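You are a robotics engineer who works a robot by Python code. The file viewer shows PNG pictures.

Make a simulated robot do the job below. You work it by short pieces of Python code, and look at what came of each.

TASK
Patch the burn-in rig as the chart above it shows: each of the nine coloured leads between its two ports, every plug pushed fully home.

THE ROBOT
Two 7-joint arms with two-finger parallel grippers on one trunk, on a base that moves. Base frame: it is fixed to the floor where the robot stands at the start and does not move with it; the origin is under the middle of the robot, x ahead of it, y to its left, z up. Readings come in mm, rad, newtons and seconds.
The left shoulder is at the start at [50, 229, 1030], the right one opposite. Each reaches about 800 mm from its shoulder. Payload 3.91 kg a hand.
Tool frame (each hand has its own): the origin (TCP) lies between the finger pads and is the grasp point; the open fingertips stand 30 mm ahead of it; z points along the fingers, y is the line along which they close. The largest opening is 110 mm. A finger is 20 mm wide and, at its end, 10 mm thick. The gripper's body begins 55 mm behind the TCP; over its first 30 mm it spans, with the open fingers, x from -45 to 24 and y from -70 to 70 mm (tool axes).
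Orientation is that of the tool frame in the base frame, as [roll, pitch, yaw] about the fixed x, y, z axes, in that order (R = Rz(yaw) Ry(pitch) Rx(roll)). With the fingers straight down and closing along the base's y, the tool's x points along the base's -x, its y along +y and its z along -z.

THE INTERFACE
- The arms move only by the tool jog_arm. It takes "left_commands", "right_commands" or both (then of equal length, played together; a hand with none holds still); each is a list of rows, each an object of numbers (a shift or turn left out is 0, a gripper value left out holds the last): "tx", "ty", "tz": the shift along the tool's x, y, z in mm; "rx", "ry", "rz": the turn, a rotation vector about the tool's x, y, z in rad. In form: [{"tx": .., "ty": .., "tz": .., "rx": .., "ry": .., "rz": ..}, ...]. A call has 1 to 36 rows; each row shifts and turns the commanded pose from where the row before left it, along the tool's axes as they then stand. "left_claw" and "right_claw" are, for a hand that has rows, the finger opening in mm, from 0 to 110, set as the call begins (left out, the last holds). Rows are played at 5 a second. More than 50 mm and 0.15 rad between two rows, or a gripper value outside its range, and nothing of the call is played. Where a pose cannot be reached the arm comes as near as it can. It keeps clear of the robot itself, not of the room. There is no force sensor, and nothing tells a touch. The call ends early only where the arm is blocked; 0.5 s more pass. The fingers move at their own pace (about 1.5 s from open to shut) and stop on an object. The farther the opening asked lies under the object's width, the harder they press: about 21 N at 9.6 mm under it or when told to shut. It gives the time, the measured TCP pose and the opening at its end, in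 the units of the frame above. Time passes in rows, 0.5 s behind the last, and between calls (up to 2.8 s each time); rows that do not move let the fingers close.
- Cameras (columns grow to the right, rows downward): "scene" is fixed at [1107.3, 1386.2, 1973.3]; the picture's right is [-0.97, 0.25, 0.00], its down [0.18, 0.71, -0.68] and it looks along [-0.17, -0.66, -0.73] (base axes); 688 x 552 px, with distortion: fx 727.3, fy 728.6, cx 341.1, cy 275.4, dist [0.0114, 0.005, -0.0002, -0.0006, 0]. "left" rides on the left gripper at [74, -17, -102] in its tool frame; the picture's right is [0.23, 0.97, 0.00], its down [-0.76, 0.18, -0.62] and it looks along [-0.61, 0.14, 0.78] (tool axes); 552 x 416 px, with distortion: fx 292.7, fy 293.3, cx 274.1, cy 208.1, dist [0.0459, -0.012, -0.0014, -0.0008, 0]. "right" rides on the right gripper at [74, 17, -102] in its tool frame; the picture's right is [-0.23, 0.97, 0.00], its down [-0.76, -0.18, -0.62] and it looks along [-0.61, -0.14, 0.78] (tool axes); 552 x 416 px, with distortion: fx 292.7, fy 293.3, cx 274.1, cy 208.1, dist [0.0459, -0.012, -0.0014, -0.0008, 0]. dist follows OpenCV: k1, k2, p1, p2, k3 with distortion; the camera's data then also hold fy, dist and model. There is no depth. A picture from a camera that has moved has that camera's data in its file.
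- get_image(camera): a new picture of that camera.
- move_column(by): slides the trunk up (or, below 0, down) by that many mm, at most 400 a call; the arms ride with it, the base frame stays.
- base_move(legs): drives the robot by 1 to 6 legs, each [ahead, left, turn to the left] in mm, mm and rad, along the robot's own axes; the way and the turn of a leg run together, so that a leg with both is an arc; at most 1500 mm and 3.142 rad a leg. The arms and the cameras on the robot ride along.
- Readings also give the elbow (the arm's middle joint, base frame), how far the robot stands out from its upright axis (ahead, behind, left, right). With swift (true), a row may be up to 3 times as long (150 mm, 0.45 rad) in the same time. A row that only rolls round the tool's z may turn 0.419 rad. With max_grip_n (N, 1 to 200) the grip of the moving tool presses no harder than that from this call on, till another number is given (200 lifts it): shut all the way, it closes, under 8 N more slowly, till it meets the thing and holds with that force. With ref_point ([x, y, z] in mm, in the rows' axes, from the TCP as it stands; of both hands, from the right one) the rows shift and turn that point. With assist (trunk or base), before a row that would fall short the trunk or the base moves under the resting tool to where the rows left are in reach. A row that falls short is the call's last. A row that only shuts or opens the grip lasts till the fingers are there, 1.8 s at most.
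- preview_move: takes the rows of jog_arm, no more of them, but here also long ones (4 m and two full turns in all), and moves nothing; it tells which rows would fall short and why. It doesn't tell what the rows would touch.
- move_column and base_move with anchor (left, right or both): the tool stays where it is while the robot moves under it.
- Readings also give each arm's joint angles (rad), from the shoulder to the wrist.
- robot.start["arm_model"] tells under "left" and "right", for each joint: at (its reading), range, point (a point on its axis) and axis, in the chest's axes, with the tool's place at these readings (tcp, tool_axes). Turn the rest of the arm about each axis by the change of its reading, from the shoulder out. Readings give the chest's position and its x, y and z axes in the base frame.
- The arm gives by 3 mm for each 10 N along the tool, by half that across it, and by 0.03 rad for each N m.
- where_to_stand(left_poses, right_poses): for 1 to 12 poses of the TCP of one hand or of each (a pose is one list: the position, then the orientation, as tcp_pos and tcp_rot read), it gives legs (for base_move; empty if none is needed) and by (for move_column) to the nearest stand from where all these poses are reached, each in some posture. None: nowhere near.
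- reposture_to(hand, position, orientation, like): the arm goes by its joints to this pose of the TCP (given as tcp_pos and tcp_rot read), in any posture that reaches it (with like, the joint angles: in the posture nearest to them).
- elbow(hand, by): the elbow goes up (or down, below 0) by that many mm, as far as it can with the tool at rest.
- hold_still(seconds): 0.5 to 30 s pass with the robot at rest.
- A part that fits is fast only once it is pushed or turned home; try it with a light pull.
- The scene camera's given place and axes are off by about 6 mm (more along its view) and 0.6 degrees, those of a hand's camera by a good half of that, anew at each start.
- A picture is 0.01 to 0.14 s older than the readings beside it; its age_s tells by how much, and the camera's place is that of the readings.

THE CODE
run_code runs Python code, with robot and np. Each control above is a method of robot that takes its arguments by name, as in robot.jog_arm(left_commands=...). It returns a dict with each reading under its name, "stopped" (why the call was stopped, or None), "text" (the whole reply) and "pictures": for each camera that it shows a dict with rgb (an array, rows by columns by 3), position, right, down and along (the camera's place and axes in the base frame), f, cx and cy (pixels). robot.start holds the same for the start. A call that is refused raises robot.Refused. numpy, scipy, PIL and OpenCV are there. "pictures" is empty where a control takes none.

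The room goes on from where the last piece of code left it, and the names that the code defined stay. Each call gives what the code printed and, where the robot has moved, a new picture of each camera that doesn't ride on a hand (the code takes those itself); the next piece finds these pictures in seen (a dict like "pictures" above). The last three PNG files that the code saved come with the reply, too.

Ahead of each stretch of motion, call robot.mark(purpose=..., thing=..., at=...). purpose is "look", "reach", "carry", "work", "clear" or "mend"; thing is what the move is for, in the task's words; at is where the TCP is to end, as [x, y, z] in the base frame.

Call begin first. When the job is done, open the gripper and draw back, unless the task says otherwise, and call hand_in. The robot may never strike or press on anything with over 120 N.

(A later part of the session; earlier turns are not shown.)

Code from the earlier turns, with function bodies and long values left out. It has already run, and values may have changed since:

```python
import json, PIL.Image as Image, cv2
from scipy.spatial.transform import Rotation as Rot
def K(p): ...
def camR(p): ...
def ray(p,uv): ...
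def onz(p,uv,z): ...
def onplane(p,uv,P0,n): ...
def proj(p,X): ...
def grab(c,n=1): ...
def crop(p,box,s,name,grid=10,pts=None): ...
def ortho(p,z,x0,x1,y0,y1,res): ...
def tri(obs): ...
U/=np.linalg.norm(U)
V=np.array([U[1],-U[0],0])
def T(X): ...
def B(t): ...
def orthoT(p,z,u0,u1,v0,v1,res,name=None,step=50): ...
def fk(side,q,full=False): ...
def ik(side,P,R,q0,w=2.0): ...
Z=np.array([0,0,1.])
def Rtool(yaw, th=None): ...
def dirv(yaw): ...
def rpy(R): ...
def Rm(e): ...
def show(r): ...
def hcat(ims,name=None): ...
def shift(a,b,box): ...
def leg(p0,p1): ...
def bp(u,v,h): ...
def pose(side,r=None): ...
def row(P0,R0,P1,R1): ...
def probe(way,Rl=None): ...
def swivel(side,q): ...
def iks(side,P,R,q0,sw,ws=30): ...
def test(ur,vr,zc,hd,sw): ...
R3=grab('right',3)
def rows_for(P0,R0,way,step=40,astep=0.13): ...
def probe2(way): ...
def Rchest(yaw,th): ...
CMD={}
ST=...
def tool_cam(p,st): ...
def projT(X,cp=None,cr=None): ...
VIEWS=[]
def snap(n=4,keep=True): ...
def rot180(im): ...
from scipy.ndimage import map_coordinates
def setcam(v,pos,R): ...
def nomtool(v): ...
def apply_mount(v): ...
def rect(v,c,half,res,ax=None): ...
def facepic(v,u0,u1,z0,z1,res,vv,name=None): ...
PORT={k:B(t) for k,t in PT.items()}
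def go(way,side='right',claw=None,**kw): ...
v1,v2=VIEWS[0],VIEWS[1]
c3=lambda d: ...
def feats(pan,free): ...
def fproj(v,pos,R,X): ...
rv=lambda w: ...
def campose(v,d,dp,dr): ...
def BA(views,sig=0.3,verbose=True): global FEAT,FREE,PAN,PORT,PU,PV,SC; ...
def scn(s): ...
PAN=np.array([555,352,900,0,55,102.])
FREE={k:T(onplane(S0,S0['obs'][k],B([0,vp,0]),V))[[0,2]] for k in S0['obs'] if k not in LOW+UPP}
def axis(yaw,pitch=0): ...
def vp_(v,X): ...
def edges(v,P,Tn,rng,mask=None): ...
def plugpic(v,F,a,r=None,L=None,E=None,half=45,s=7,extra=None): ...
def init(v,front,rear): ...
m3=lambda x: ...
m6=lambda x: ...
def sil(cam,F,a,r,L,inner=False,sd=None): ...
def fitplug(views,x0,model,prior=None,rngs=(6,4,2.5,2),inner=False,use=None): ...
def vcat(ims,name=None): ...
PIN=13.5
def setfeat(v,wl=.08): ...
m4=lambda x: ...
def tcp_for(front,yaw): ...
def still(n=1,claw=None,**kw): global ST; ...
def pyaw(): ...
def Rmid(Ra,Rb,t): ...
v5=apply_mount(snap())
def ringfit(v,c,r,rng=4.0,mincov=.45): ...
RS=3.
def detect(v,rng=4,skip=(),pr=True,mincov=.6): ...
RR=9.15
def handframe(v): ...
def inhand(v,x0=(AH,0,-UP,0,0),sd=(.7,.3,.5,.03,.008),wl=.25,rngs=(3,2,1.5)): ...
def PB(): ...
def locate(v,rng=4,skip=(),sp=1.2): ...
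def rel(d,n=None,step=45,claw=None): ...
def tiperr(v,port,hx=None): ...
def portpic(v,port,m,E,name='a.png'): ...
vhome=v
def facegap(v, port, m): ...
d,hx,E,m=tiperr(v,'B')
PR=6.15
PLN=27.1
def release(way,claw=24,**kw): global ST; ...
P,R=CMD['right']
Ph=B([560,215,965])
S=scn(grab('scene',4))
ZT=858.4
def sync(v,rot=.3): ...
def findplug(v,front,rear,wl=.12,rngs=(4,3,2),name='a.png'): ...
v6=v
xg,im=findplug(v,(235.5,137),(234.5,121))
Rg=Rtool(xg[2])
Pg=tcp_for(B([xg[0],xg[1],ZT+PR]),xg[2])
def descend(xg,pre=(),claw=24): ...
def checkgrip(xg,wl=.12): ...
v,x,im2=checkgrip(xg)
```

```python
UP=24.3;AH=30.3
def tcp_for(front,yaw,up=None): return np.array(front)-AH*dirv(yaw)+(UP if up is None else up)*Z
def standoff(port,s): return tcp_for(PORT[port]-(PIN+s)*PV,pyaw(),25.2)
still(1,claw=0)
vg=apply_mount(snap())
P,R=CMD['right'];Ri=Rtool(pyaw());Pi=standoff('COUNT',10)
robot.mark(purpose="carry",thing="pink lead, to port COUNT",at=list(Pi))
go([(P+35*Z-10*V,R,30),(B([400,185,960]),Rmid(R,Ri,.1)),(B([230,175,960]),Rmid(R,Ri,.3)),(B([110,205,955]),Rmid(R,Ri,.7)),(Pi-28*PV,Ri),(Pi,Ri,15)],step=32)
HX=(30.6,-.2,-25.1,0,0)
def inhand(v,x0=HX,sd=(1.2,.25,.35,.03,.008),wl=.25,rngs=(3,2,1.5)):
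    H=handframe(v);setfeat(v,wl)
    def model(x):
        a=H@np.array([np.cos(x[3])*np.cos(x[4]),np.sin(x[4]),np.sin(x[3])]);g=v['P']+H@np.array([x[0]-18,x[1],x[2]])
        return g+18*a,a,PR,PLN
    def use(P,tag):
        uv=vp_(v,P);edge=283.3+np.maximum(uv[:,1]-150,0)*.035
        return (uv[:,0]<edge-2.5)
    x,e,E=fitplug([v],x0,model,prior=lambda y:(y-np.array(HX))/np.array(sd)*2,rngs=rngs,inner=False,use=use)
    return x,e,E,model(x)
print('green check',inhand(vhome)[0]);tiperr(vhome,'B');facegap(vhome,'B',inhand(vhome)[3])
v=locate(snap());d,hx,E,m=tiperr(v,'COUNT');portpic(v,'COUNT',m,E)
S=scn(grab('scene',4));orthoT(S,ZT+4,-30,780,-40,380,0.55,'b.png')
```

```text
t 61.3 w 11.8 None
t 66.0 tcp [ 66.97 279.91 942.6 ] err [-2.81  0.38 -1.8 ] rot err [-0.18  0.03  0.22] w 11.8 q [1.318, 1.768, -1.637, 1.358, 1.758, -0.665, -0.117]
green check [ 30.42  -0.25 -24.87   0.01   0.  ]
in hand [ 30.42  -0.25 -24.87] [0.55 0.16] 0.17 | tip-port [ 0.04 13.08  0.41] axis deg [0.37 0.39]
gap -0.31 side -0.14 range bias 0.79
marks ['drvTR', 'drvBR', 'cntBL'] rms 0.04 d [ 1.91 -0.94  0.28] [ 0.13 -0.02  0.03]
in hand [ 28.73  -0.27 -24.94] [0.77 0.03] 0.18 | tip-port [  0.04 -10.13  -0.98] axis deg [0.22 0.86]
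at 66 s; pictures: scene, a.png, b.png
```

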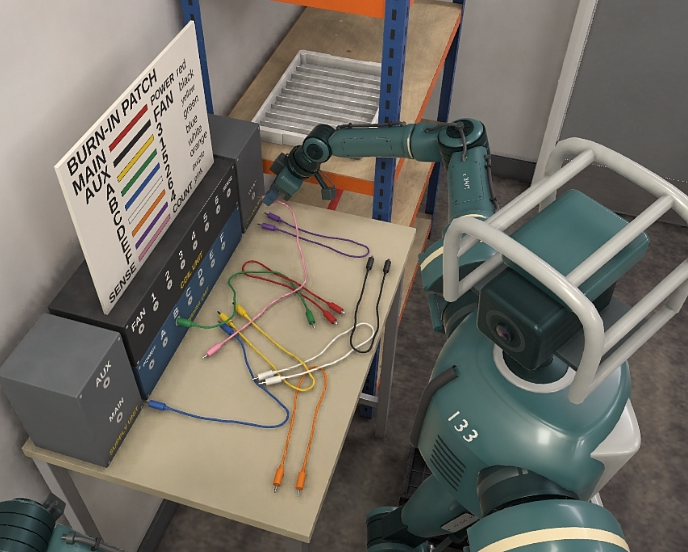

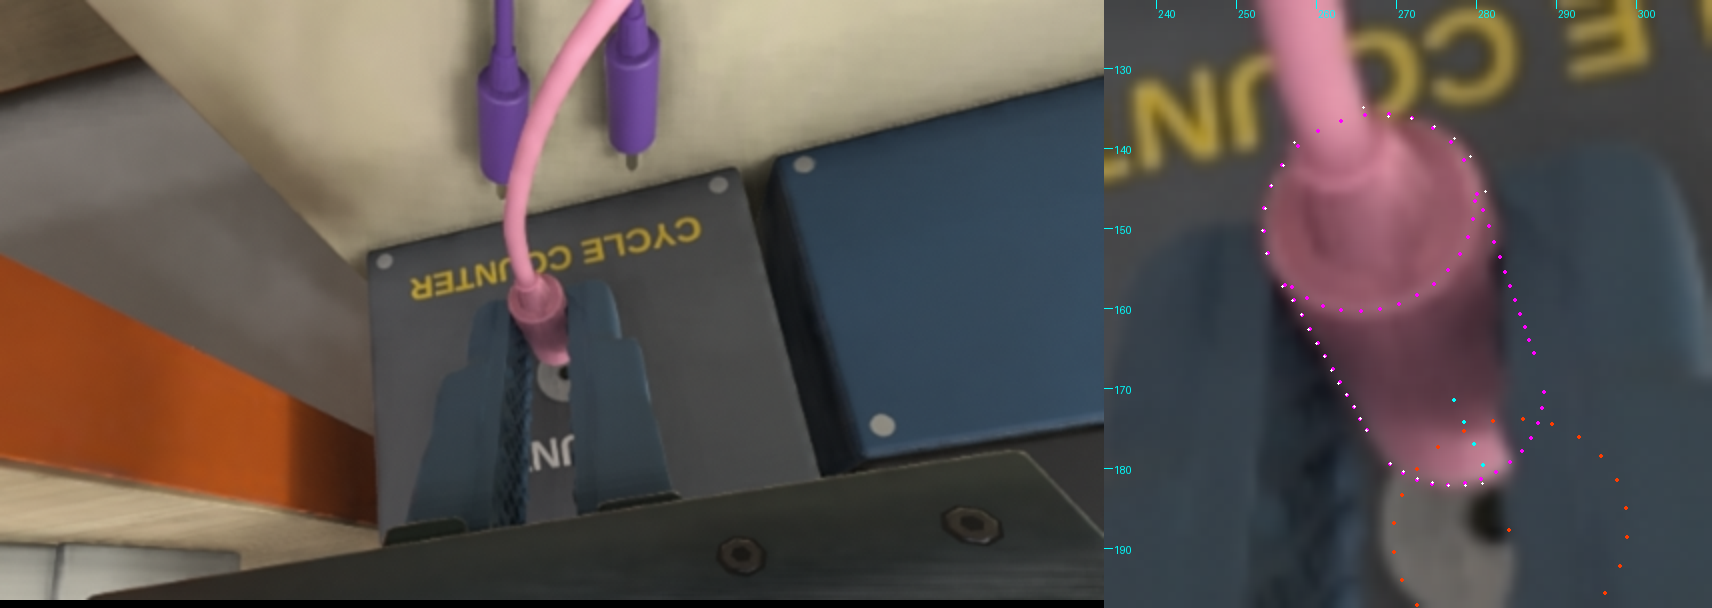

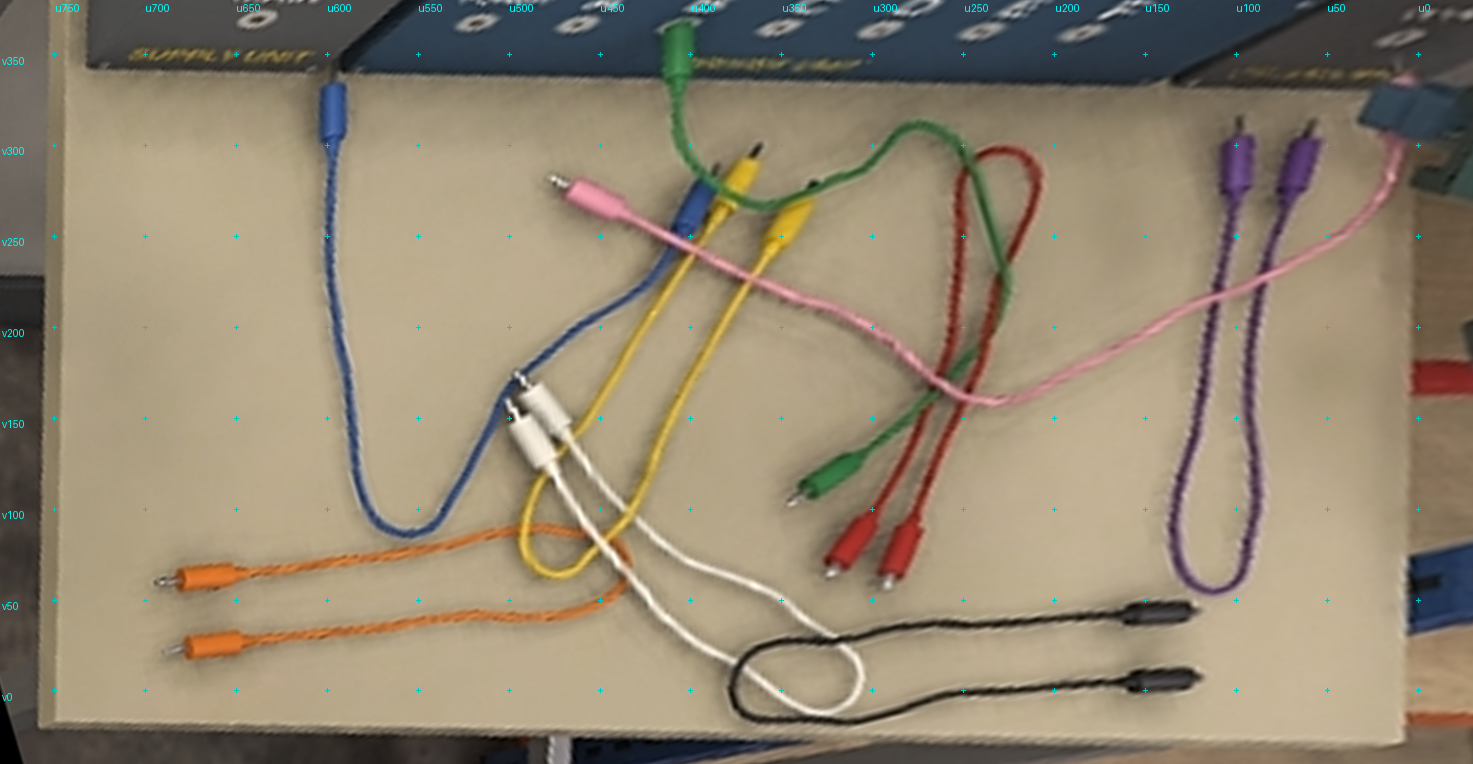

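```python
v7=v
t=T(onplane(v,(384/2-.5,261/2-.5),FEAT['cntBL'],PV));FREE['cntBR']=t[[0,2]];FEAT=feats(PAN,FREE)
v['obs']['cntBR']=ringfit(v,FEAT['cntBR'],RS,2)[0]
o=ringfit(v,PORT['COUNT'],RR,2.5,.2);print(o,vp_(v,PORT['COUNT']))
print(T(onplane(v,o[0],PORT['COUNT'],PV)),T(PORT['COUNT']),(T(onplane(v,v['obs']['cntBR'],PORT['COUNT'],PV))+T(onplane(v,v['obs']['cntBL'],PORT['COUNT'],PV)))/2)
v['obs']['COUNT']=o[0]
v6['obs'].pop('B',None)
BAV=[R3,v1,v2,v5,VIEWS[5],v6,v7]
BA(BAV,sig=.15)
print(T(PORT['COUNT']))
d,hx,E,m=tiperr(v,'COUNT');portpic(v,'COUNT',m,E)
locate(vhome);d_,_,_,m_=tiperr(vhome,'B');facegap(vhome,'B',m_)
```

```text
(array([282.55, 185.95]), np.float64(9.154175538121962), np.float64(0.3333333333333333)) [[284.15 187.76]]
[ 68.15 333.31 917.83] [ 68.96 333.32 919.2 ] [ 68.41 333.31 864.93]
mount [-0.74  0.3   1.5 ] +- [0.39 0.42 0.57] [-0.26 -0.08  0.13] scene [0.79 0.5  0.73] [ 0.08  0.76 -0.56]
panel [551.46 338.06 918.81   0.83  52.9  100.  ] +- [0.52 0.53 0.48 0.69 0.09 0.21]
rms [0.23, 1.32, 0.09, 0.05, 0.06, 0.05, 0.05, 0.04, 0.02]
fing [ 0.81 -0.85  1.55  0.83 -1.07  0.27 -1.49  2.06  1.49 -1.42  1.58  0.24 -2.29 -0.38]
[ 1.65 -0.74  0.21] [-0.04 -0.01 -0.01]
[-0.3  -1.04  0.78] [ 0.03  0.04 -0.05]
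[ 0.04 -0.39 -0.58] [ 0.17 -0.1  -0.05]
[-0.12 -0.24 -0.4 ] [-0.05  0.07  0.03]
[-0.11  0.81  0.09] [-0.03  0.05  0.03]
[ 0.27  0.14 -0.16] [-0.03  0.05 -0.05]
[0.12 0.72 0.29] [0.09 0.   0.05]
[ 67.01 333.26 918.16]
in hand [ 28.28  -0.27 -24.76] [0.89 0.05] 0.2 | tip-port [ 0.78 -9.9   0.31] axis deg [0.21 0.97]
marks ['POWER', 'A', 'C', 'D', 'E', 'drvBL'] rms 0.05 d [ 0.26 -0.15  1.04] [-0.05 -0.09  0.03]
in hand [ 30.41  -0.24 -24.95] [1.05 0.2 ] 0.23 | tip-port [-0.04 13.84  0.25] axis deg [0.38 0.87]
gap -0.43 side -0.14 range bias 0.1
at 66 s; pictures: a.png
```

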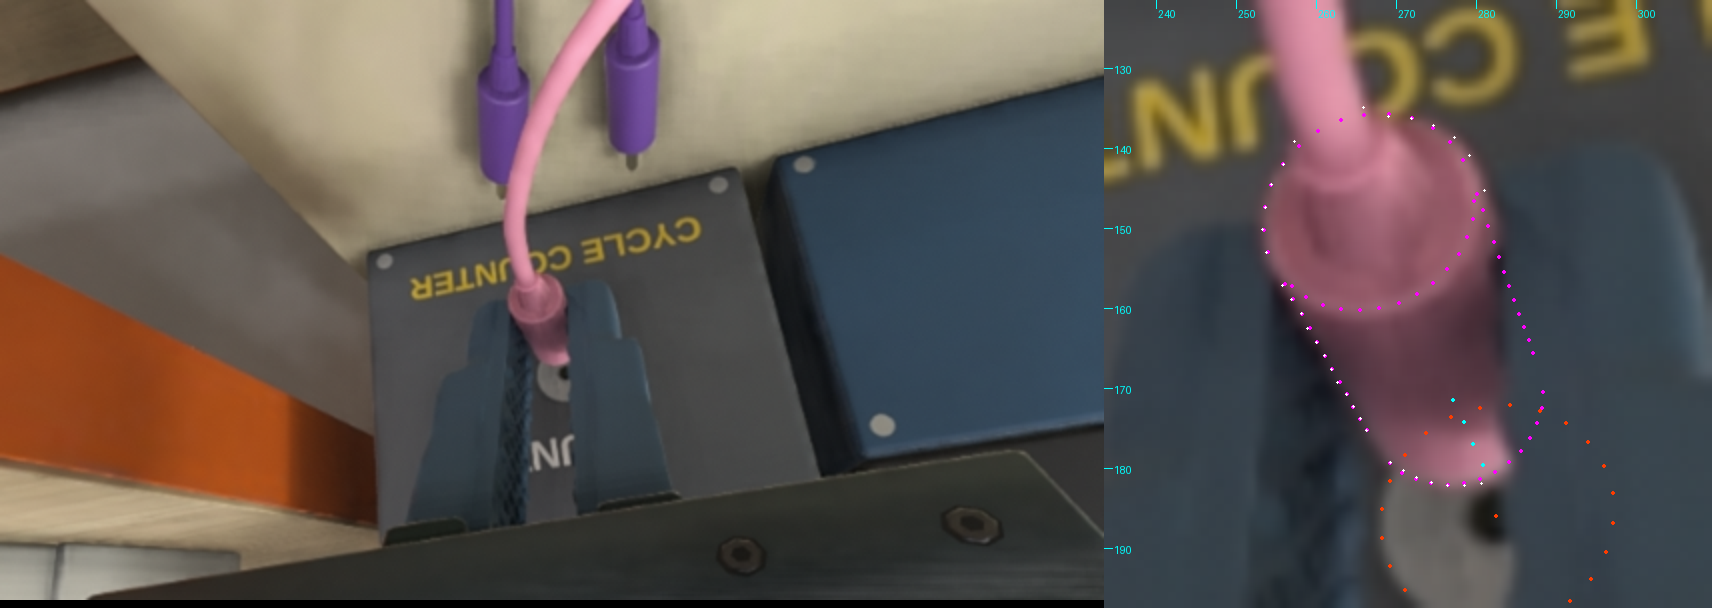

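```python
HX=(30.,-.2,-24.95,0,0)
def insert(port,colour,d,over=3.0,wl=.25,near=2.0):
    global v,hx,E,m,vh
    robot.mark(purpose="work",thing=f"{colour} plug into port {port.lstrip('p')}",at=list(tcp_for(PORT[port],pyaw())))
    if np.hypot(d[0],d[2])>.5 or d[1]<-12:
        rel([-d[0],-near-d[1],-d[2]],step=12)
        v=locate(snap(),rng=3,skip=FULL+[port]);d,hx,E,m=tiperr(v,port,hx)
        if np.hypot(d[0],d[2])>1.2:
            rel([-d[0],max(0,-1.5-d[1]),-d[2]]);v=locate(snap(),rng=3,skip=FULL+[port]);d,hx,E,m=tiperr(v,port,hx)
            if np.hypot(d[0],d[2])>1.2: print('not aligned');return False
    P,R=CMD['right'];Pa=P+PB()@np.array([-d[0],-d[1]+.5,-d[2]]);Pb=Pa+PV*(PIN-.5+over)
    go([(Pa,R,6),(Pb,R,5.5)])
    vh=v=locate(snap(),rng=3,skip=FULL+[port]);d,hx,E,m=tiperr(v,port,hx);g=facegap(v,port,m);portpic(v,port,m,E)
    return abs(d[1]-PIN)<1.5 and g<.6
def pull(port,colour,back=4.3):
    global v,hx,E,m
    robot.mark(purpose="work",thing=f"{colour} plug in port {port.lstrip('p')}, light pull",at=list(CMD['right'][0]-back*PV))
    rel([0,-back,0],step=5)
    v=locate(snap(),rng=3,skip=FULL+[port]);d,hx,E,m=tiperr(v,port,hx);g=facegap(v,port,m);mv=(v['P']-vh['P'])@PB();print('hand moved',mv,'cmd-actual',(CMD['right'][0]-v['P'])@PB())
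    portpic(v,port,m,E);return mv[1]>-.6
FULL=['B']
ok=insert('COUNT','pink',d);print(ok)
if ok: print(pull('COUNT','pink'))
```

```text
t 66.6 tcp [ 67.03 288.66 943.7 ] err [-1.86  1.25 -0.39] rot err [-0.18  0.03  0.22] w 11.8 q [1.319, 1.742, -1.634, 1.323, 1.768, -0.672, -0.131]
marks ['drvTR', 'drvBR', 'cntBL', 'cntBR'] rms 0.01 d [ 1.11 -0.21 -0.12] [ 0.03 -0.02  0.01]
in hand [ 28.27  -0.24 -24.81] [1.19 0.08] 0.16 | tip-port [-0.25 -2.28  0.08] axis deg [0.26 1.2 ]
t 67.6 tcp [ 66.27 300.48 943.9 ] err [-2.59 -5.71 -0.11] rot err [0.3  0.62 0.17] w 11.8 q [1.321, 1.693, -1.62, 1.258, 1.778, -0.707, -0.148]
marks ['drvTR', 'drvBR', 'cntBL', 'cntBR'] rms 0.04 d [ 1.26  0.12 -0.92] [ 0.12 -0.    0.05]
in hand [ 28.23  -0.24 -24.82] [1.46 0.  ] 0.14 | tip-port [-0.03 10.31  1.16] axis deg [0.11 0.89]
gap 1.1 side -0.31 range bias 2.32
False
at 68 s; pictures: scene, a.png
```

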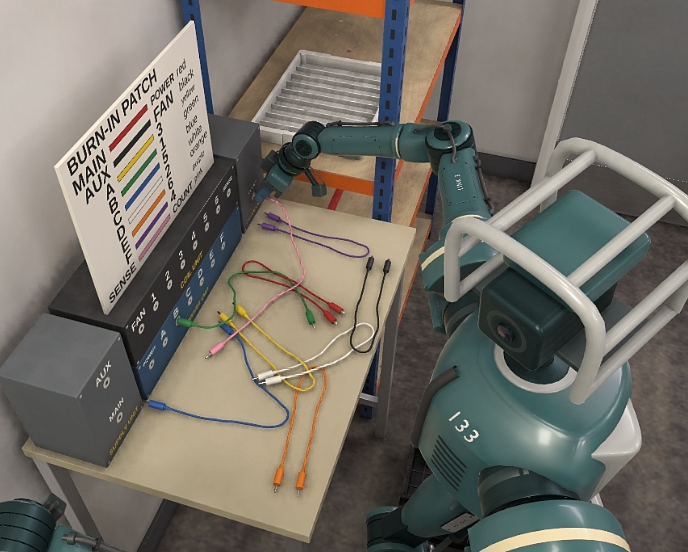

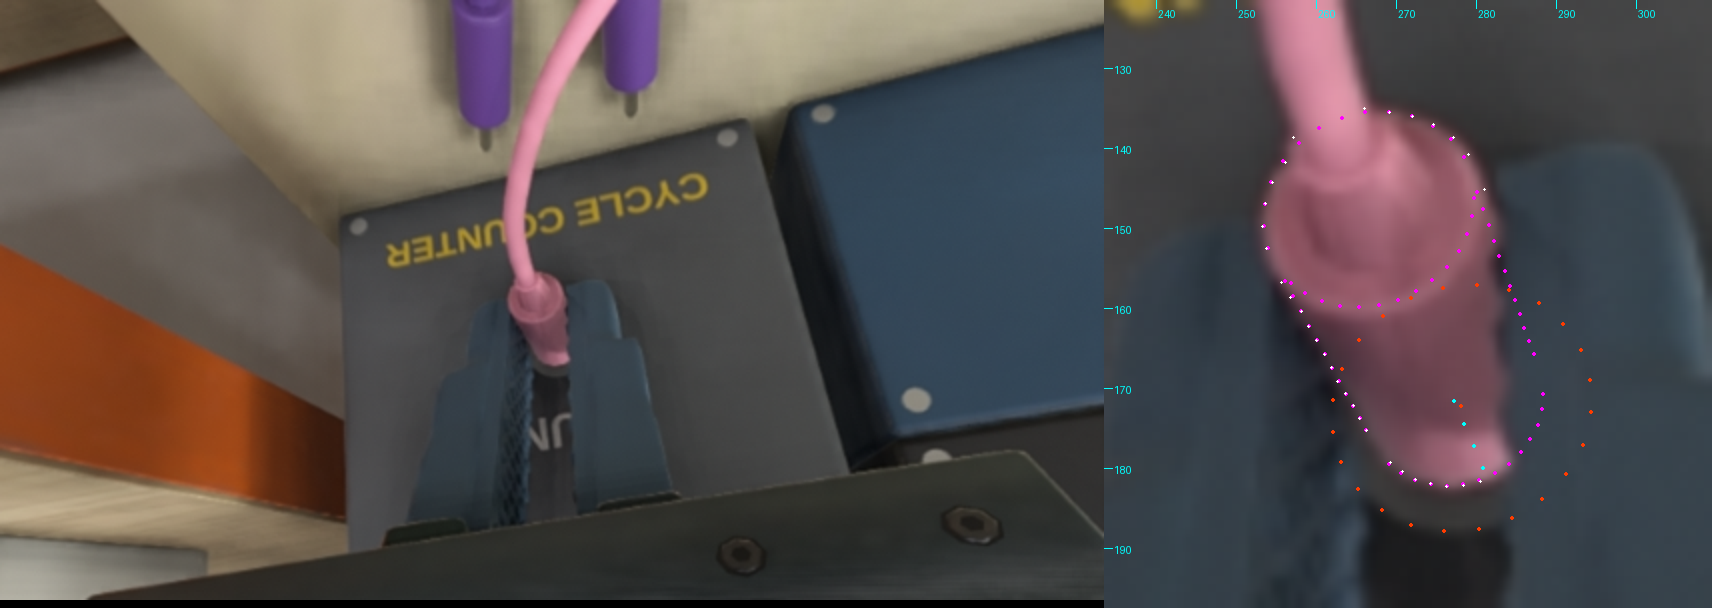

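```python
def enh(v,box=(255,160,295,200),s=16,lo=20,hi=160):
    x0,y0,x1,y1=box;a=np.clip((v['f32'][y0:y1,x0:x1]-lo)/(hi-lo),0,1)**.8*255
    return Image.fromarray(a.astype(np.uint8)).resize(((x1-x0)*s,(y1-y0)*s),Image.BICUBIC)
hcat([enh(vhome),enh(vh,hi=110)],'a.png')
for q in (vhome,vh):
    for c in (273,276):
        print([tuple(int(t) for t in q['f32'][r_,c]) for r_ in range(179,192)])
print(vp_(vh,PORT['COUNT']),vp_(vhome,PORT['B']))
```

```text
[(35, 80, 50), (38, 81, 51), (41, 79, 52), (48, 76, 56), (57, 73, 61), (63, 71, 66), (67, 70, 69), (66, 69, 70), (56, 60, 64), (34, 41, 47), (22, 31, 41), (21, 32, 42), (21, 31, 42)]
[(39, 92, 55), (39, 92, 54), (40, 90, 54), (41, 84, 53), (47, 77, 56), (54, 70, 58), (59, 66, 61), (62, 65, 64), (59, 63, 64), (42, 47, 52), (23, 32, 39), (20, 29, 38), (20, 30, 40)]
[(130, 84, 97), (127, 85, 98), (114, 81, 91), (76, 56, 61), (55, 47, 48), (54, 51, 51), (55, 53, 53), (54, 53, 53), (48, 47, 47), (33, 32, 33), (27, 27, 28), (27, 27, 29), (27, 28, 29)]
[(151, 96, 112), (148, 96, 111), (143, 96, 110), (120, 87, 96), (74, 55, 60), (56, 49, 50), (54, 52, 51), (55, 54, 53), (54, 53, 52), (43, 42, 42), (31, 31, 32), (28, 29, 30), (28, 29, 30)]
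[[278.09 172.27]] [[278.05 172.33]]
at 68 s; pictures: a.png
```

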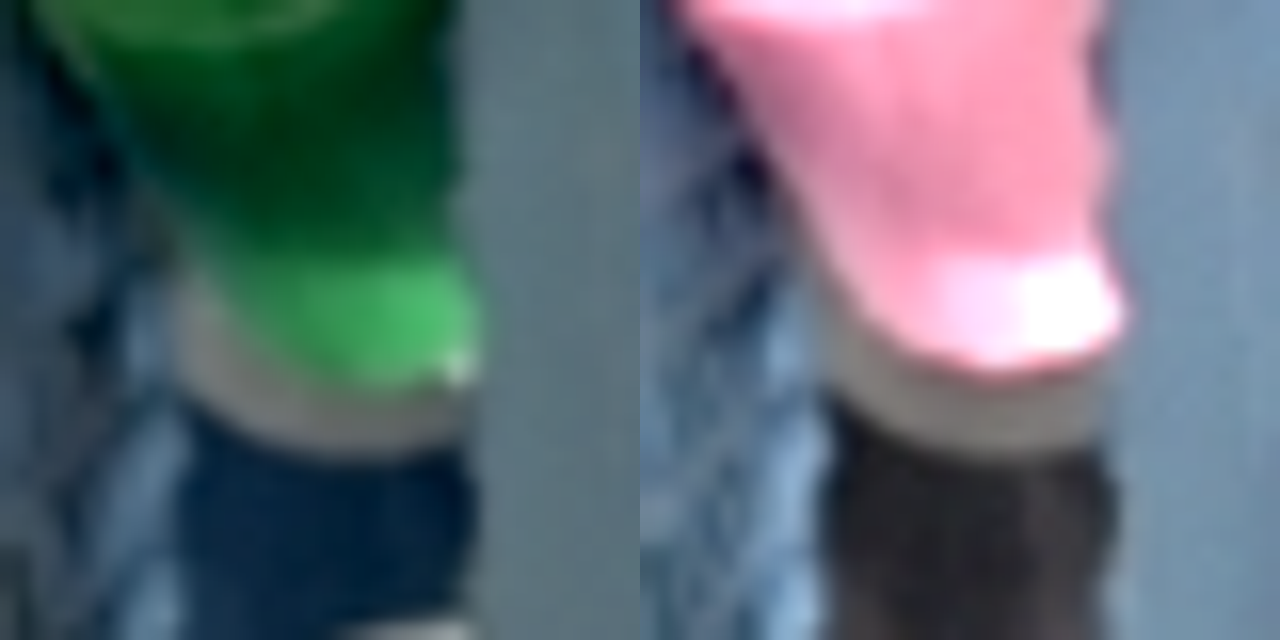

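```python
def seated(v,port,wl=.12,free=False,half=25,s=10):
    setfeat(v,wl)
    mod=lambda x:(PORT[port]-x[0]*PV+x[1]*PU+x[2]*Z,PV,PR,PLN)
    x,e,E=fitplug([v],[0,0,0],mod,prior=lambda y:y[1:]/.05,rngs=(3,2,1.5))
    print(port,'gap',x,round(e,2));return plugpic(v,*mod(x),E=E[0],half=half,s=s)
im=seated(v6,'B',s=16)
hcat([im,crop(v6,(255,180,305,230),16,None)],'a.png')
```

```text
B gap [ 0.66 -0.02  0.1 ] 0.15
at 68 s; pictures: a.png
```

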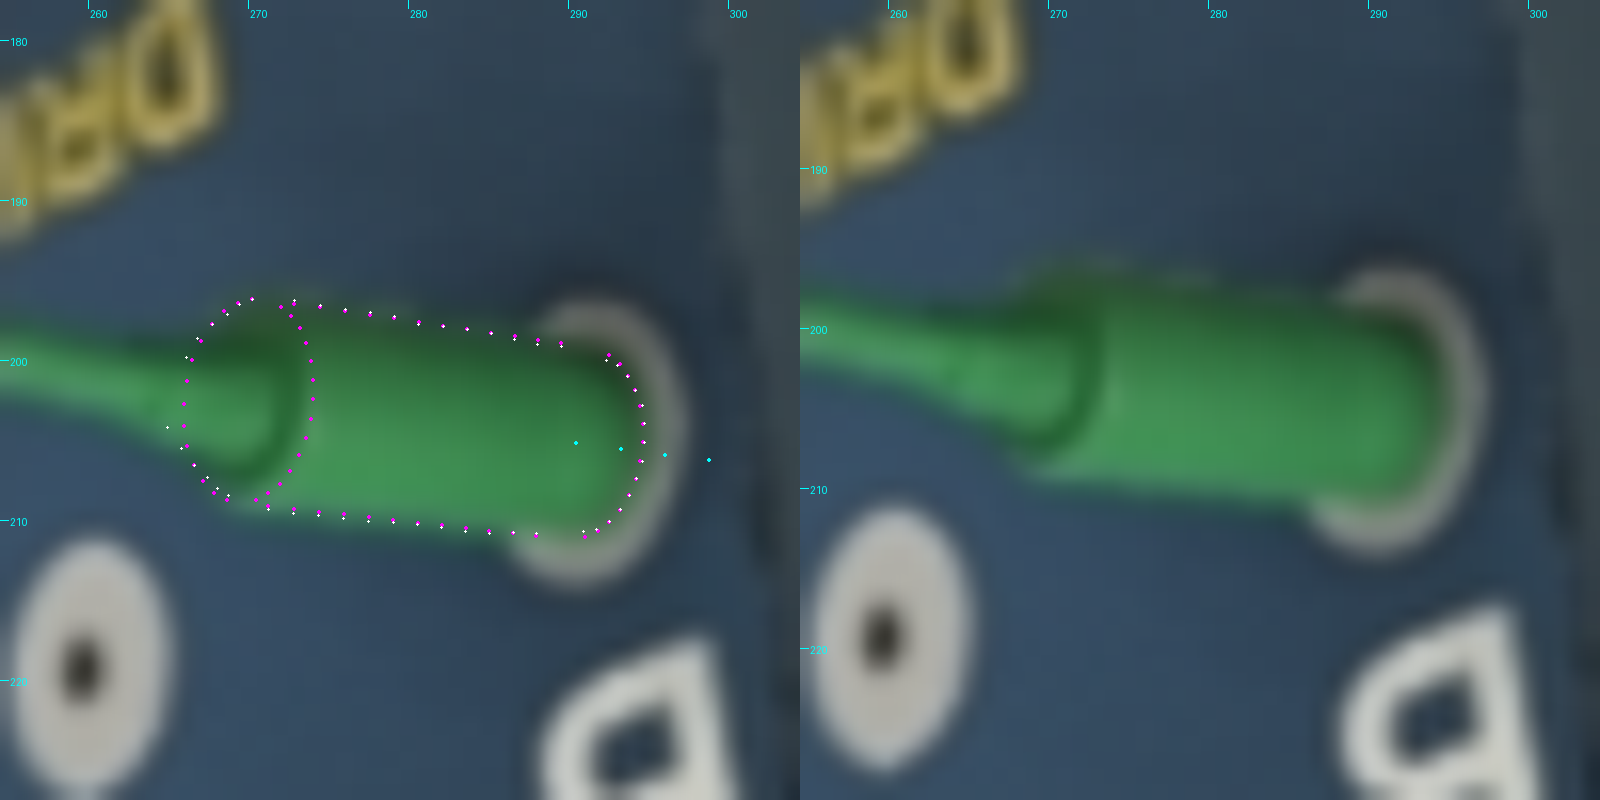

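```python
vh0=vh
rel([0,2,0])
vh=v=locate(snap(),rng=3,skip=FULL+['COUNT']);d,hx,E,m=tiperr(v,'COUNT',hx);g=facegap(v,'COUNT',m);print((vh['P']-vh0['P'])@PB(),vp_(vh,PORT['COUNT']))
hcat([enh(vh0,hi=110),enh(vh,hi=110)],'a.png')
```

```text
t 68.6 tcp [ 67.2  303.54 944.4 ] err [-1.63 -4.65  0.39] rot err [0.13 0.52 0.22] w 11.8 q [1.321, 1.684, -1.618, 1.248, 1.777, -0.707, -0.147]
marks ['drvTR', 'drvBR', 'cntBL', 'cntBR'] rms 0.05 d [0.83 0.06 0.15] [ 0.11 -0.02 -0.02]
in hand [ 28.28  -0.25 -24.83] [1.38 0.01] 0.13 | tip-port [-0.07 12.52  1.05] axis deg [0.09 0.85]
gap -0.88 side -0.32 range bias 2.06
[-0.01  2.14 -0.1 ] [[277.47 170.86]]
at 69 s; pictures: scene, a.png
```

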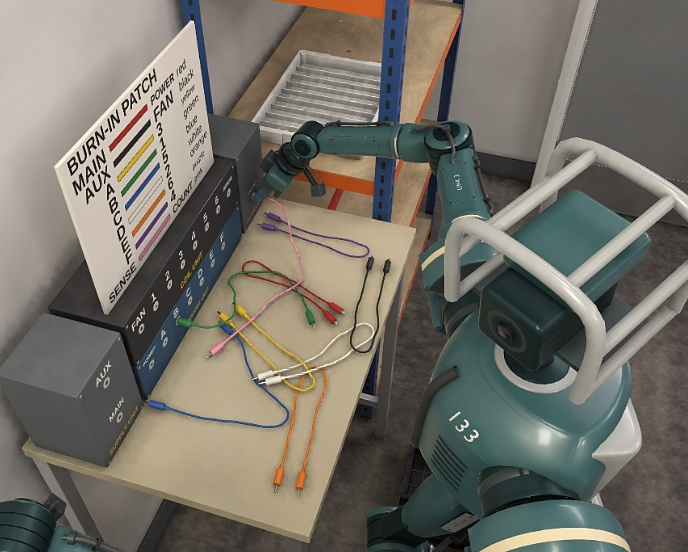

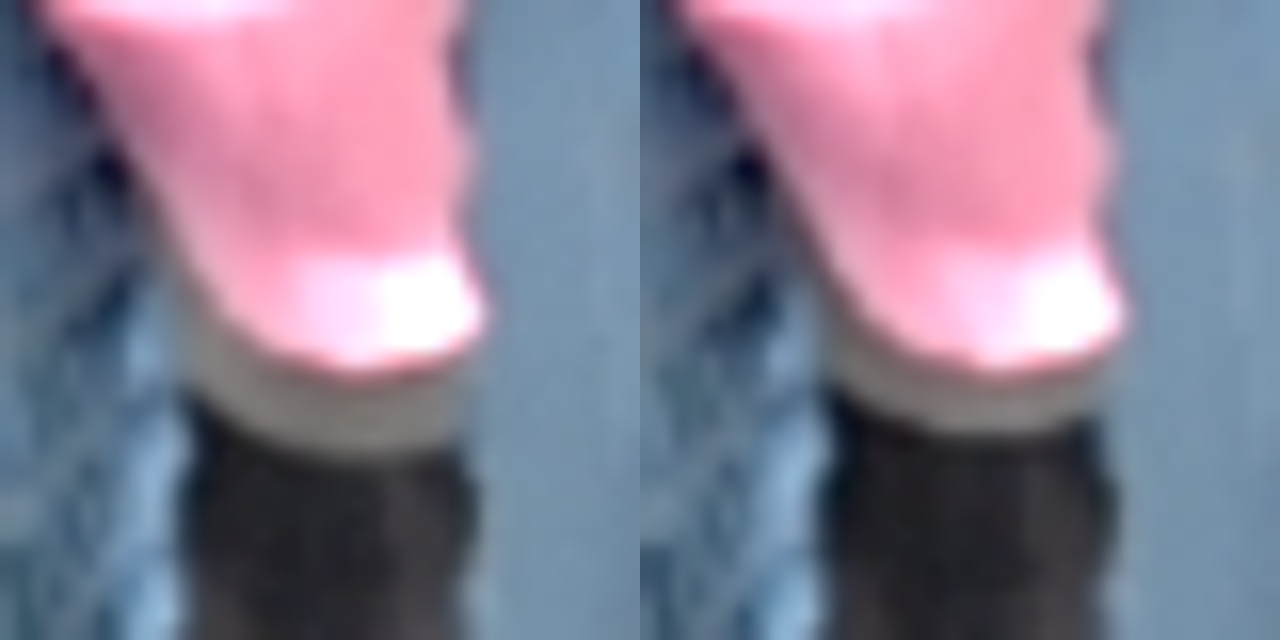

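```python
vh0=vh
rel([0,1.5,0])
vh=v=locate(snap(),rng=3,skip=FULL+['COUNT']);d,hx,E,m=tiperr(v,'COUNT',hx);g=facegap(v,'COUNT',m);print((vh['P']-vh0['P'])@PB(),vp_(vh,PORT['COUNT']))
hcat([enh(vh0,hi=110),enh(vh,hi=110)],'a.png')
```

```text
t 69.2 tcp [ 67.12 303.59 944.4 ] err [-1.69 -6.09  0.39] rot err [0.34 0.59 0.32] w 11.8 q [1.321, 1.679, -1.618, 1.241, 1.785, -0.709, -0.155]
marks ['drvTR', 'drvBR', 'cntBL', 'cntBR'] rms 0.04 d [ 0.63 -0.65 -0.21] [ 0.12 -0.01 -0.02]
in hand [ 28.25  -0.24 -24.84] [1.43 0.  ] 0.13 | tip-port [-0.03 12.58  1.03] axis deg [0.16 0.77]
gap -0.94 side -0.28 range bias 2.05
[-0.03  0.16  0.07] [[277.41 170.81]]
at 69 s; pictures: scene, a.png
```

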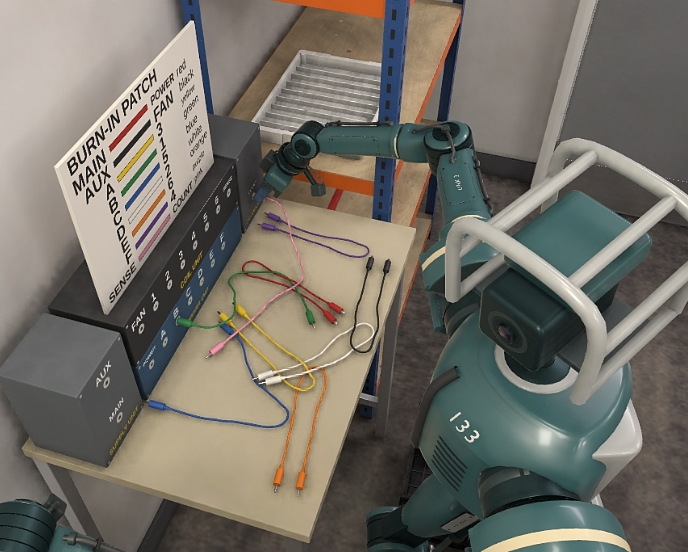

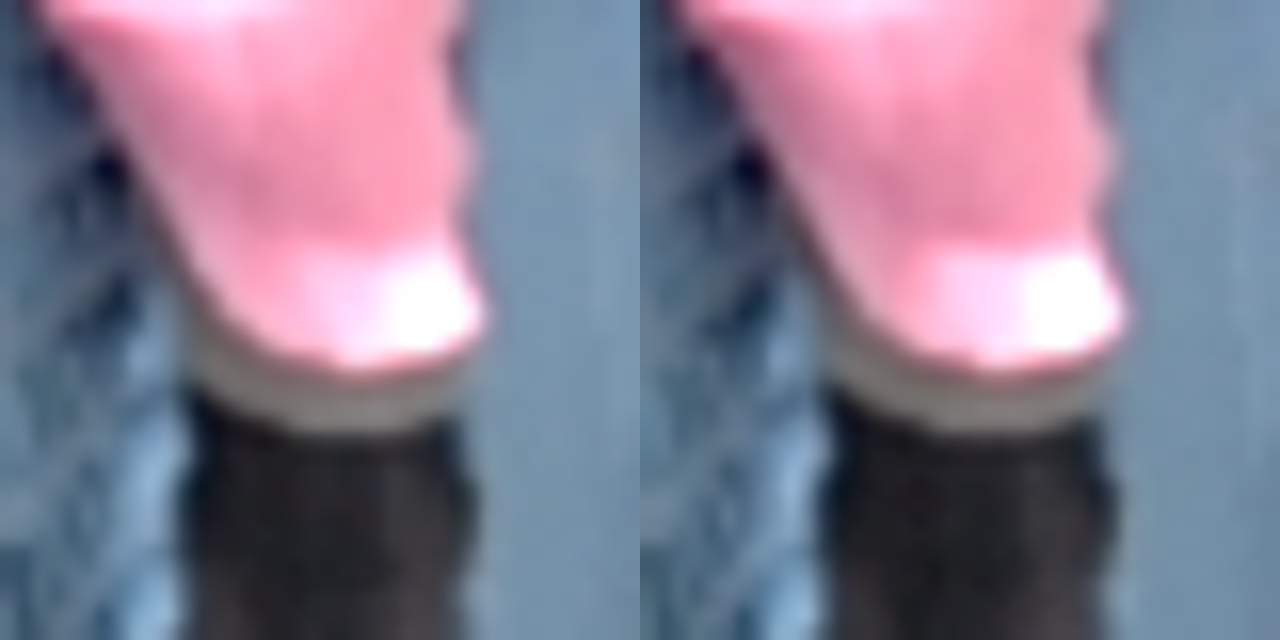

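```python
print(pull('COUNT','pink',back=9.2))
S=scn(grab('scene',4));orthoT(S,ZT+4,-30,780,-40,380,0.55,'b.png')
for k,(a,b) in dict(p1=((270,214.5),(283,217.5)),p2=((261,225),(274,227.5))).items(): print(k,init(S,a,b))
setfeat(v7,.12)
for fr,re_ in (((250,83),(252,42)),((316,68),(315,22))):
    x,im=findplug(v7,fr,re_)
```

```text
t 69.9 tcp [ 65.45 303.55 944.  ] err [-3.49  3.07 -0.01] rot err [-0.3  -0.16  0.27] w 11.8 q [1.316, 1.698, -1.62, 1.267, 1.777, -0.679, -0.141]
marks ['drvTR', 'drvBR', 'cntBL', 'cntBR'] rms 0.03 d [ 1.01 -0.4  -0.33] [ 0.17 -0.02 -0.  ]
in hand [ 28.15  -0.26 -24.77] [ 1.42 -0.01] 0.2 | tip-port [-0.09 12.38  1.14] axis deg [0.04 1.85]
gap -0.5 side -0.3 range bias 1.77
hand moved [ 0.08 -0.56 -0.75] cmd-actual [ 1.3  -3.36  1.04]
True
p1 [np.float64(62.27800780761726), np.float64(297.45640871015206), np.float64(-0.027375104047082998)]
p2 [np.float64(101.05888614305834), np.float64(304.6441789239345), np.float64(0.027116650070383164)]
plug [ 61.4  301.82] -17.1 0.2
plug [ 98.72 303.29] -3.3 0.21
at 70 s; pictures: scene, a.png, b.png
```

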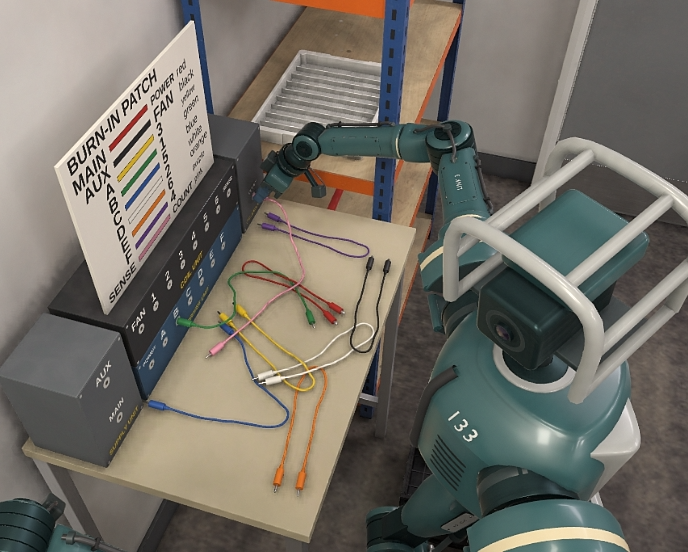

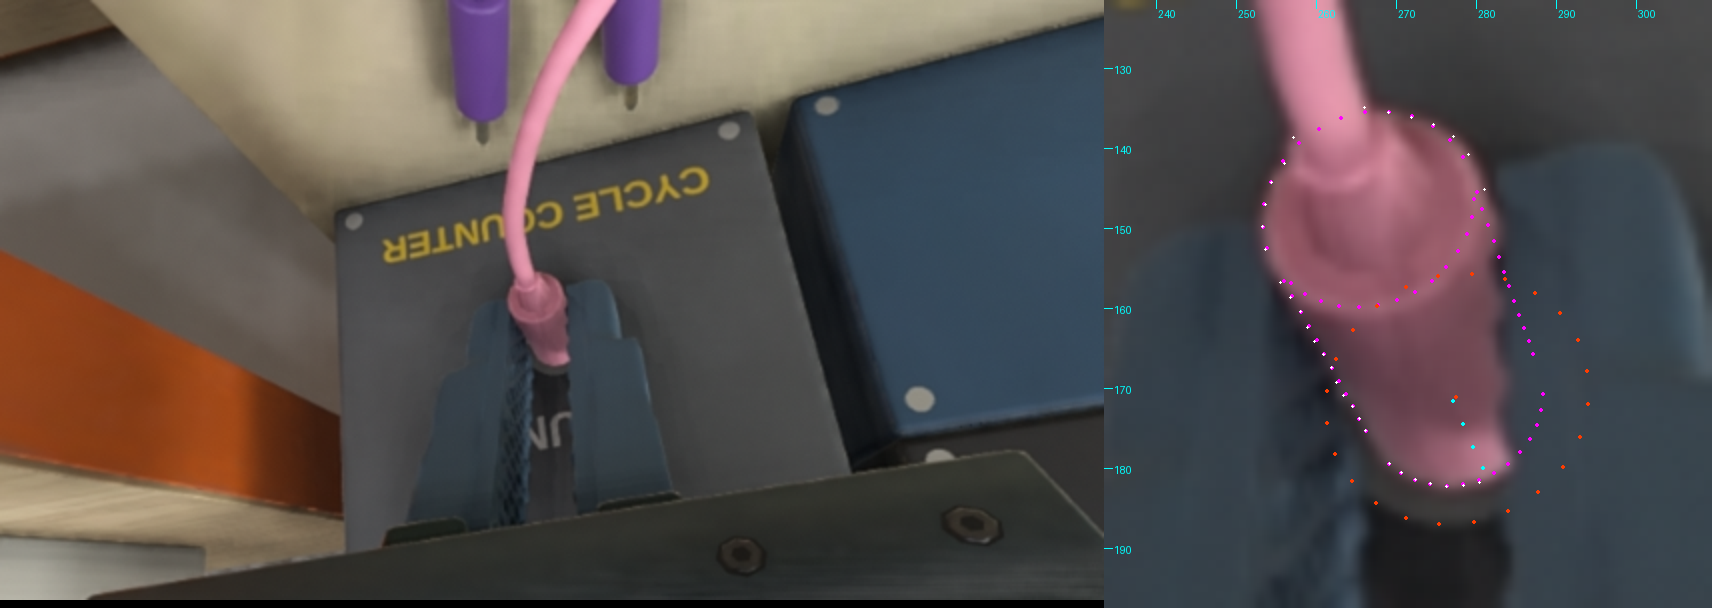

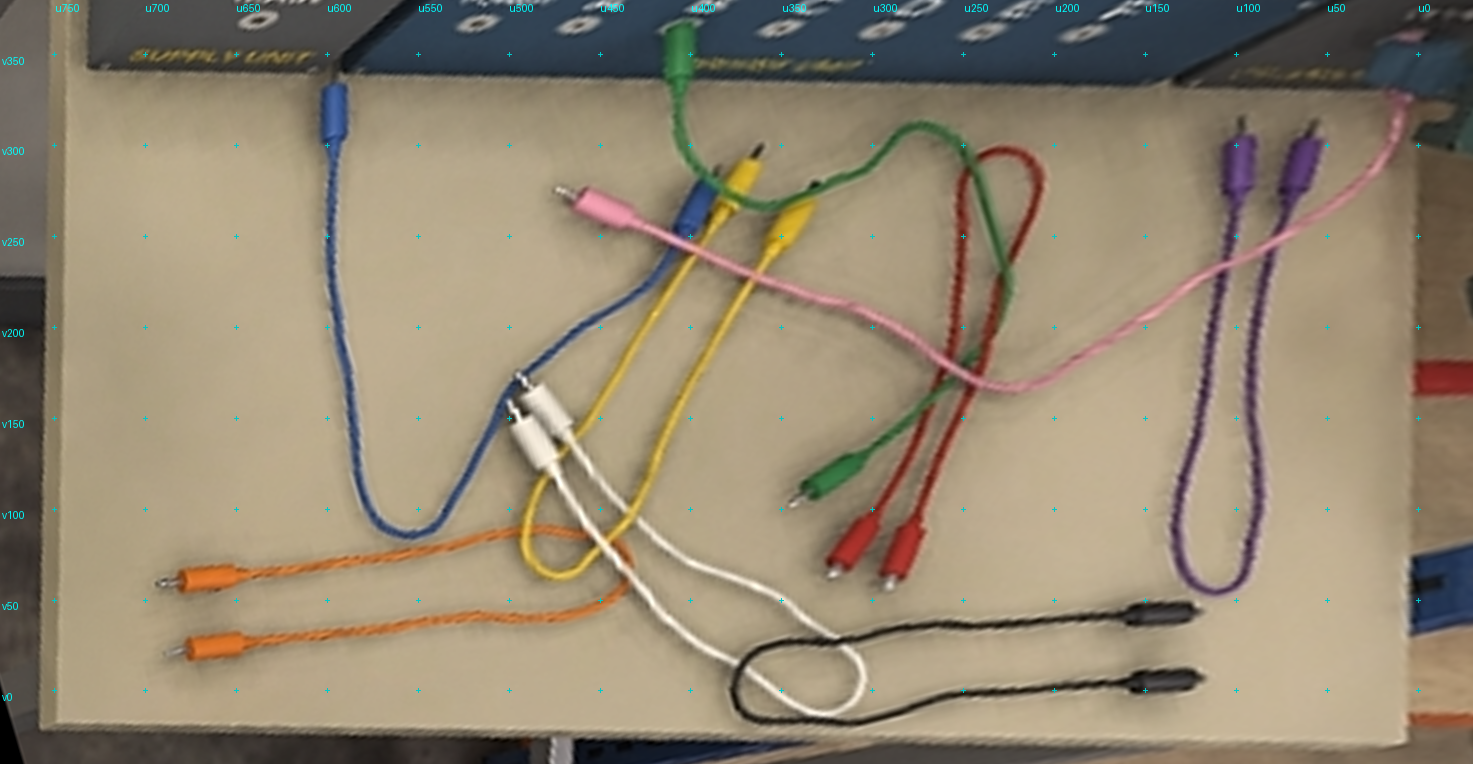

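```python
FULL.append('COUNT')
xg=np.array([98.7,303.3,np.radians(-3.3)])
P,R=CMD['right'];Rg=Rtool(xg[2]);Pg=tcp_for(B([xg[0],xg[1],ZT+PR]),xg[2]);Ph=Pg+72*Z-22*V
robot.mark(purpose="reach",thing="purple lead",at=list(Pg))
release([(P-30*R[:,2]+2*PV,R,16),(Ph,Rg,25)])
v=locate(snap(),skip=FULL);sync(v)
setfeat(v,.12);x,e,E=fitplug([v],xg,m3,rngs=(4,3,2));print(x,e)
im=seated(v,'COUNT')
vcat([crop(v,(0,0,552,300),2.5,None,grid=20),hcat([plugpic(v,*m3(x),E=E[0],half=25,s=10),im])],'a.png')
```

```text
t 71.8 tcp [ 99.84 251.22 959.4 ] err [-0.6   0.17 -1.45] w 24.0 q [1.311, 1.892, -1.588, 1.621, 1.538, -0.695, 0.175]
marks ['F', 'drvTR', 'drvBR', 'cntBL', 'cntBR'] rms 0.07 d [ 1.27  0.44 -0.32] [ 0.15  0.   -0.05]
sync [ 1.07 -0.42 -1.51] [-0.15  0.14  0.07]
[ 98.79 303.35  -0.06] 0.10540339638960973
COUNT gap [ 6.36 -0.01  0.  ] 0.35
at 72 s; pictures: scene, a.png
```

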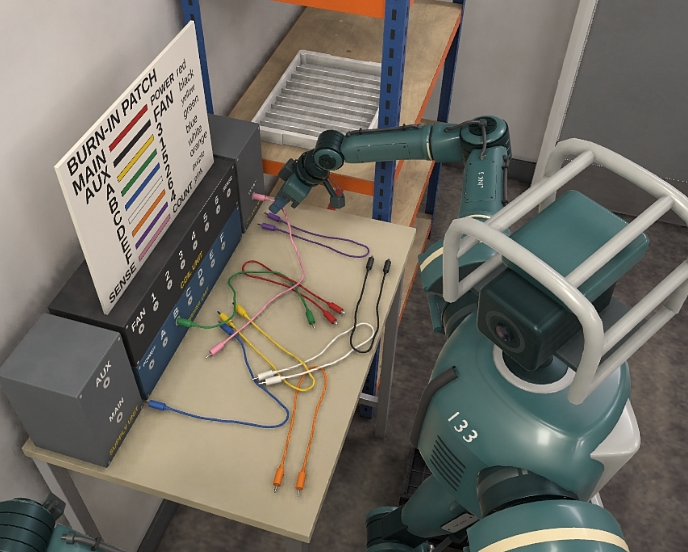

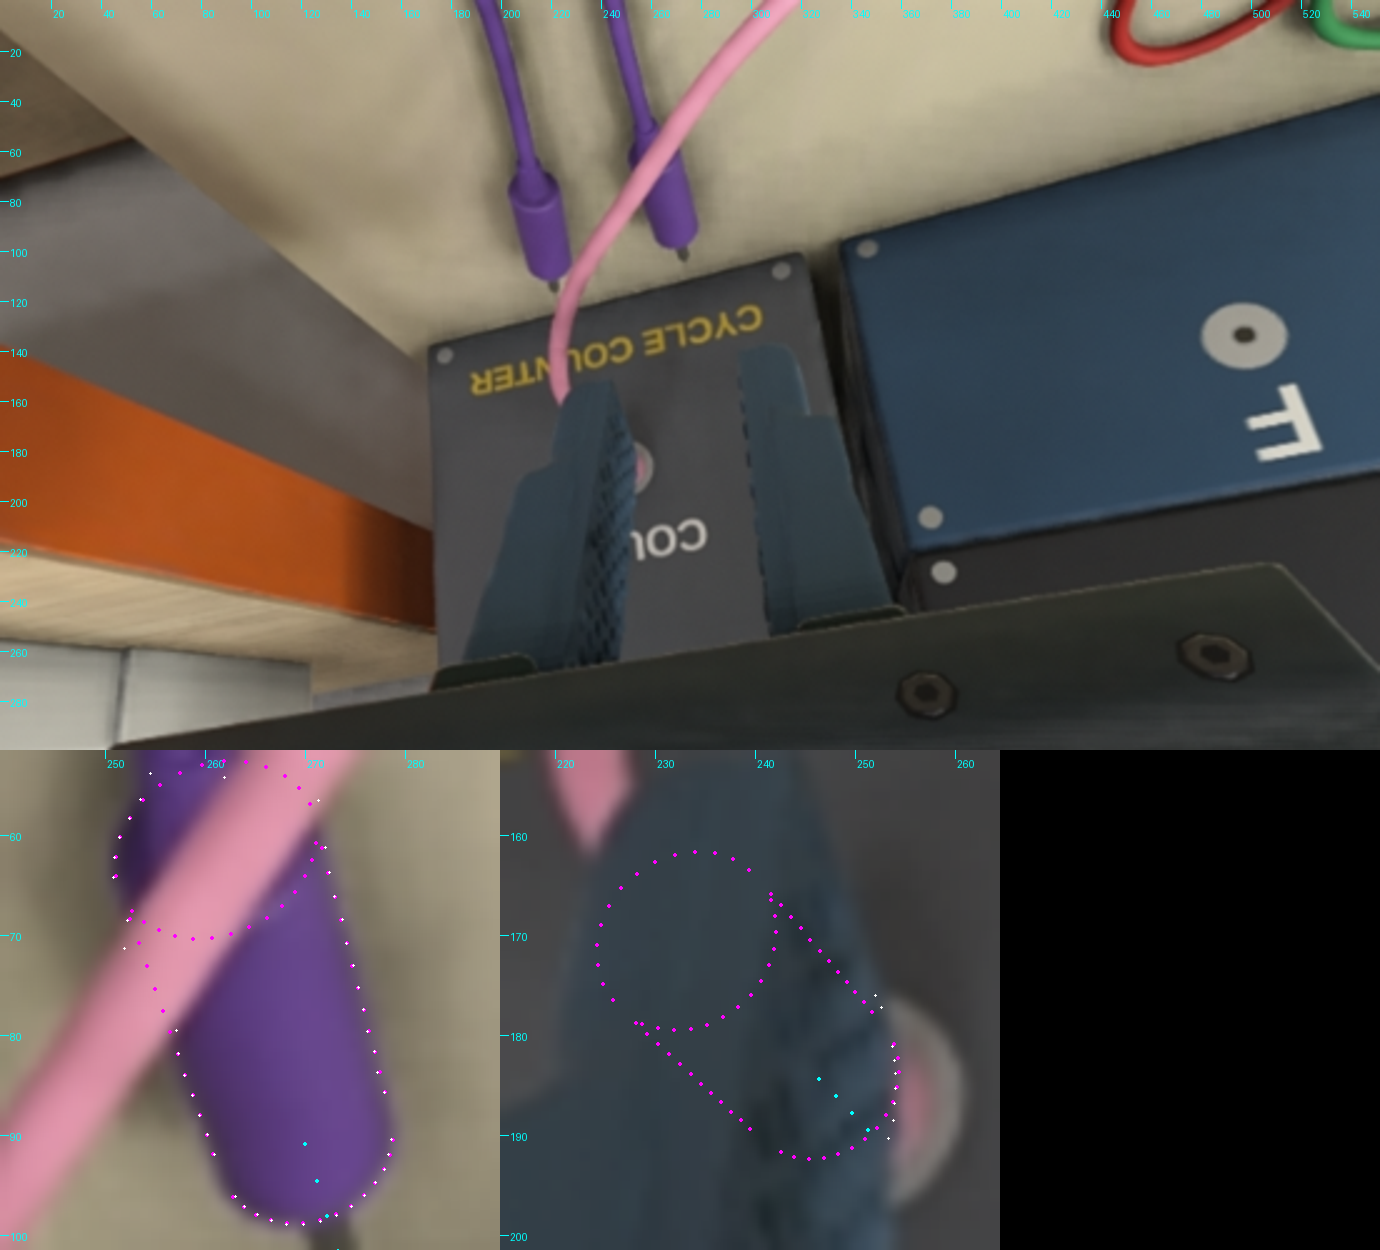

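```python
S=scn(grab('scene',4))
COL=dict(pink=(232,140,165),green=(50,140,65),blue=(40,85,175),yellow=(228,190,40),red=(175,35,35),orange=(235,120,35),purple=(105,55,150),white=(250,248,235),black=(35,35,35))
def cable3d(v,S,pts,col):
    c=np.array(COL[col],float);out=[]
    for uv in pts:
        d=ray(v,uv);t=np.arange(40,500,1.);X=v['position']+t[:,None]*d;X=X[(X[:,2]>ZT-2)&(T(X)[:,1]<340)]
        q=vp_(S,X);px=np.stack([map_coordinates(S['f32'][...,k],[q[:,1],q[:,0]],order=1) for k in range(3)],-1)
        e=np.linalg.norm(px-c,axis=1);i=e.argmin();out.append(np.r_[T(X[i]),e[i]])
    return np.array(out)
print(cable3d(v,S,[(223,150),(224,125),(232,103),(246,84),(261,64),(280,35),(305,5)],'pink'))
```

```text
[[ 65.23 291.23 906.95 107.28]
 [ 63.04 303.59 880.94  92.63]
 [ 86.79 253.46 905.02  89.31]
 [ 97.31 244.94 903.9   74.17]
 [106.59 239.78 900.47  80.68]
 [117.7  231.25 897.54  44.76]
 [129.58 225.61 893.58  39.36]]
at 72 s; pictures: none, as the robot has not moved
```

```python
xg=x;Rg=Rtool(xg[2]);Pg=tcp_for(B([xg[0],xg[1],ZT+PR]),xg[2])+1.0*U
go([(Pg+52*Z-2*V+2*U,Rg,30),(Pg+16*Z,Rg,20),(Pg,Rg,9)])
v,x,im2=checkgrip(xg);im2.save('a.png')
```

```text
t 73.1 tcp [ 98.14 273.8  890.6 ] err [-3.41  0.7   1.75] rot err [-0.01 -0.07  0.23] w 24.0 q [1.234, 1.735, -1.726, 1.457, 1.585, -0.485, 0.162]
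marks ['drvBR', 'cntBR'] rms 0.01 d [-0.19 -0.39 -0.09] [ 0.02 -0.01 -0.02]
plug [ 98.82 303.58] -2.8 0.29 in hand [ 29.15   0.71 -25.23] yaw 0.4 tcp z 889.7
at 73 s; pictures: scene, a.png
```

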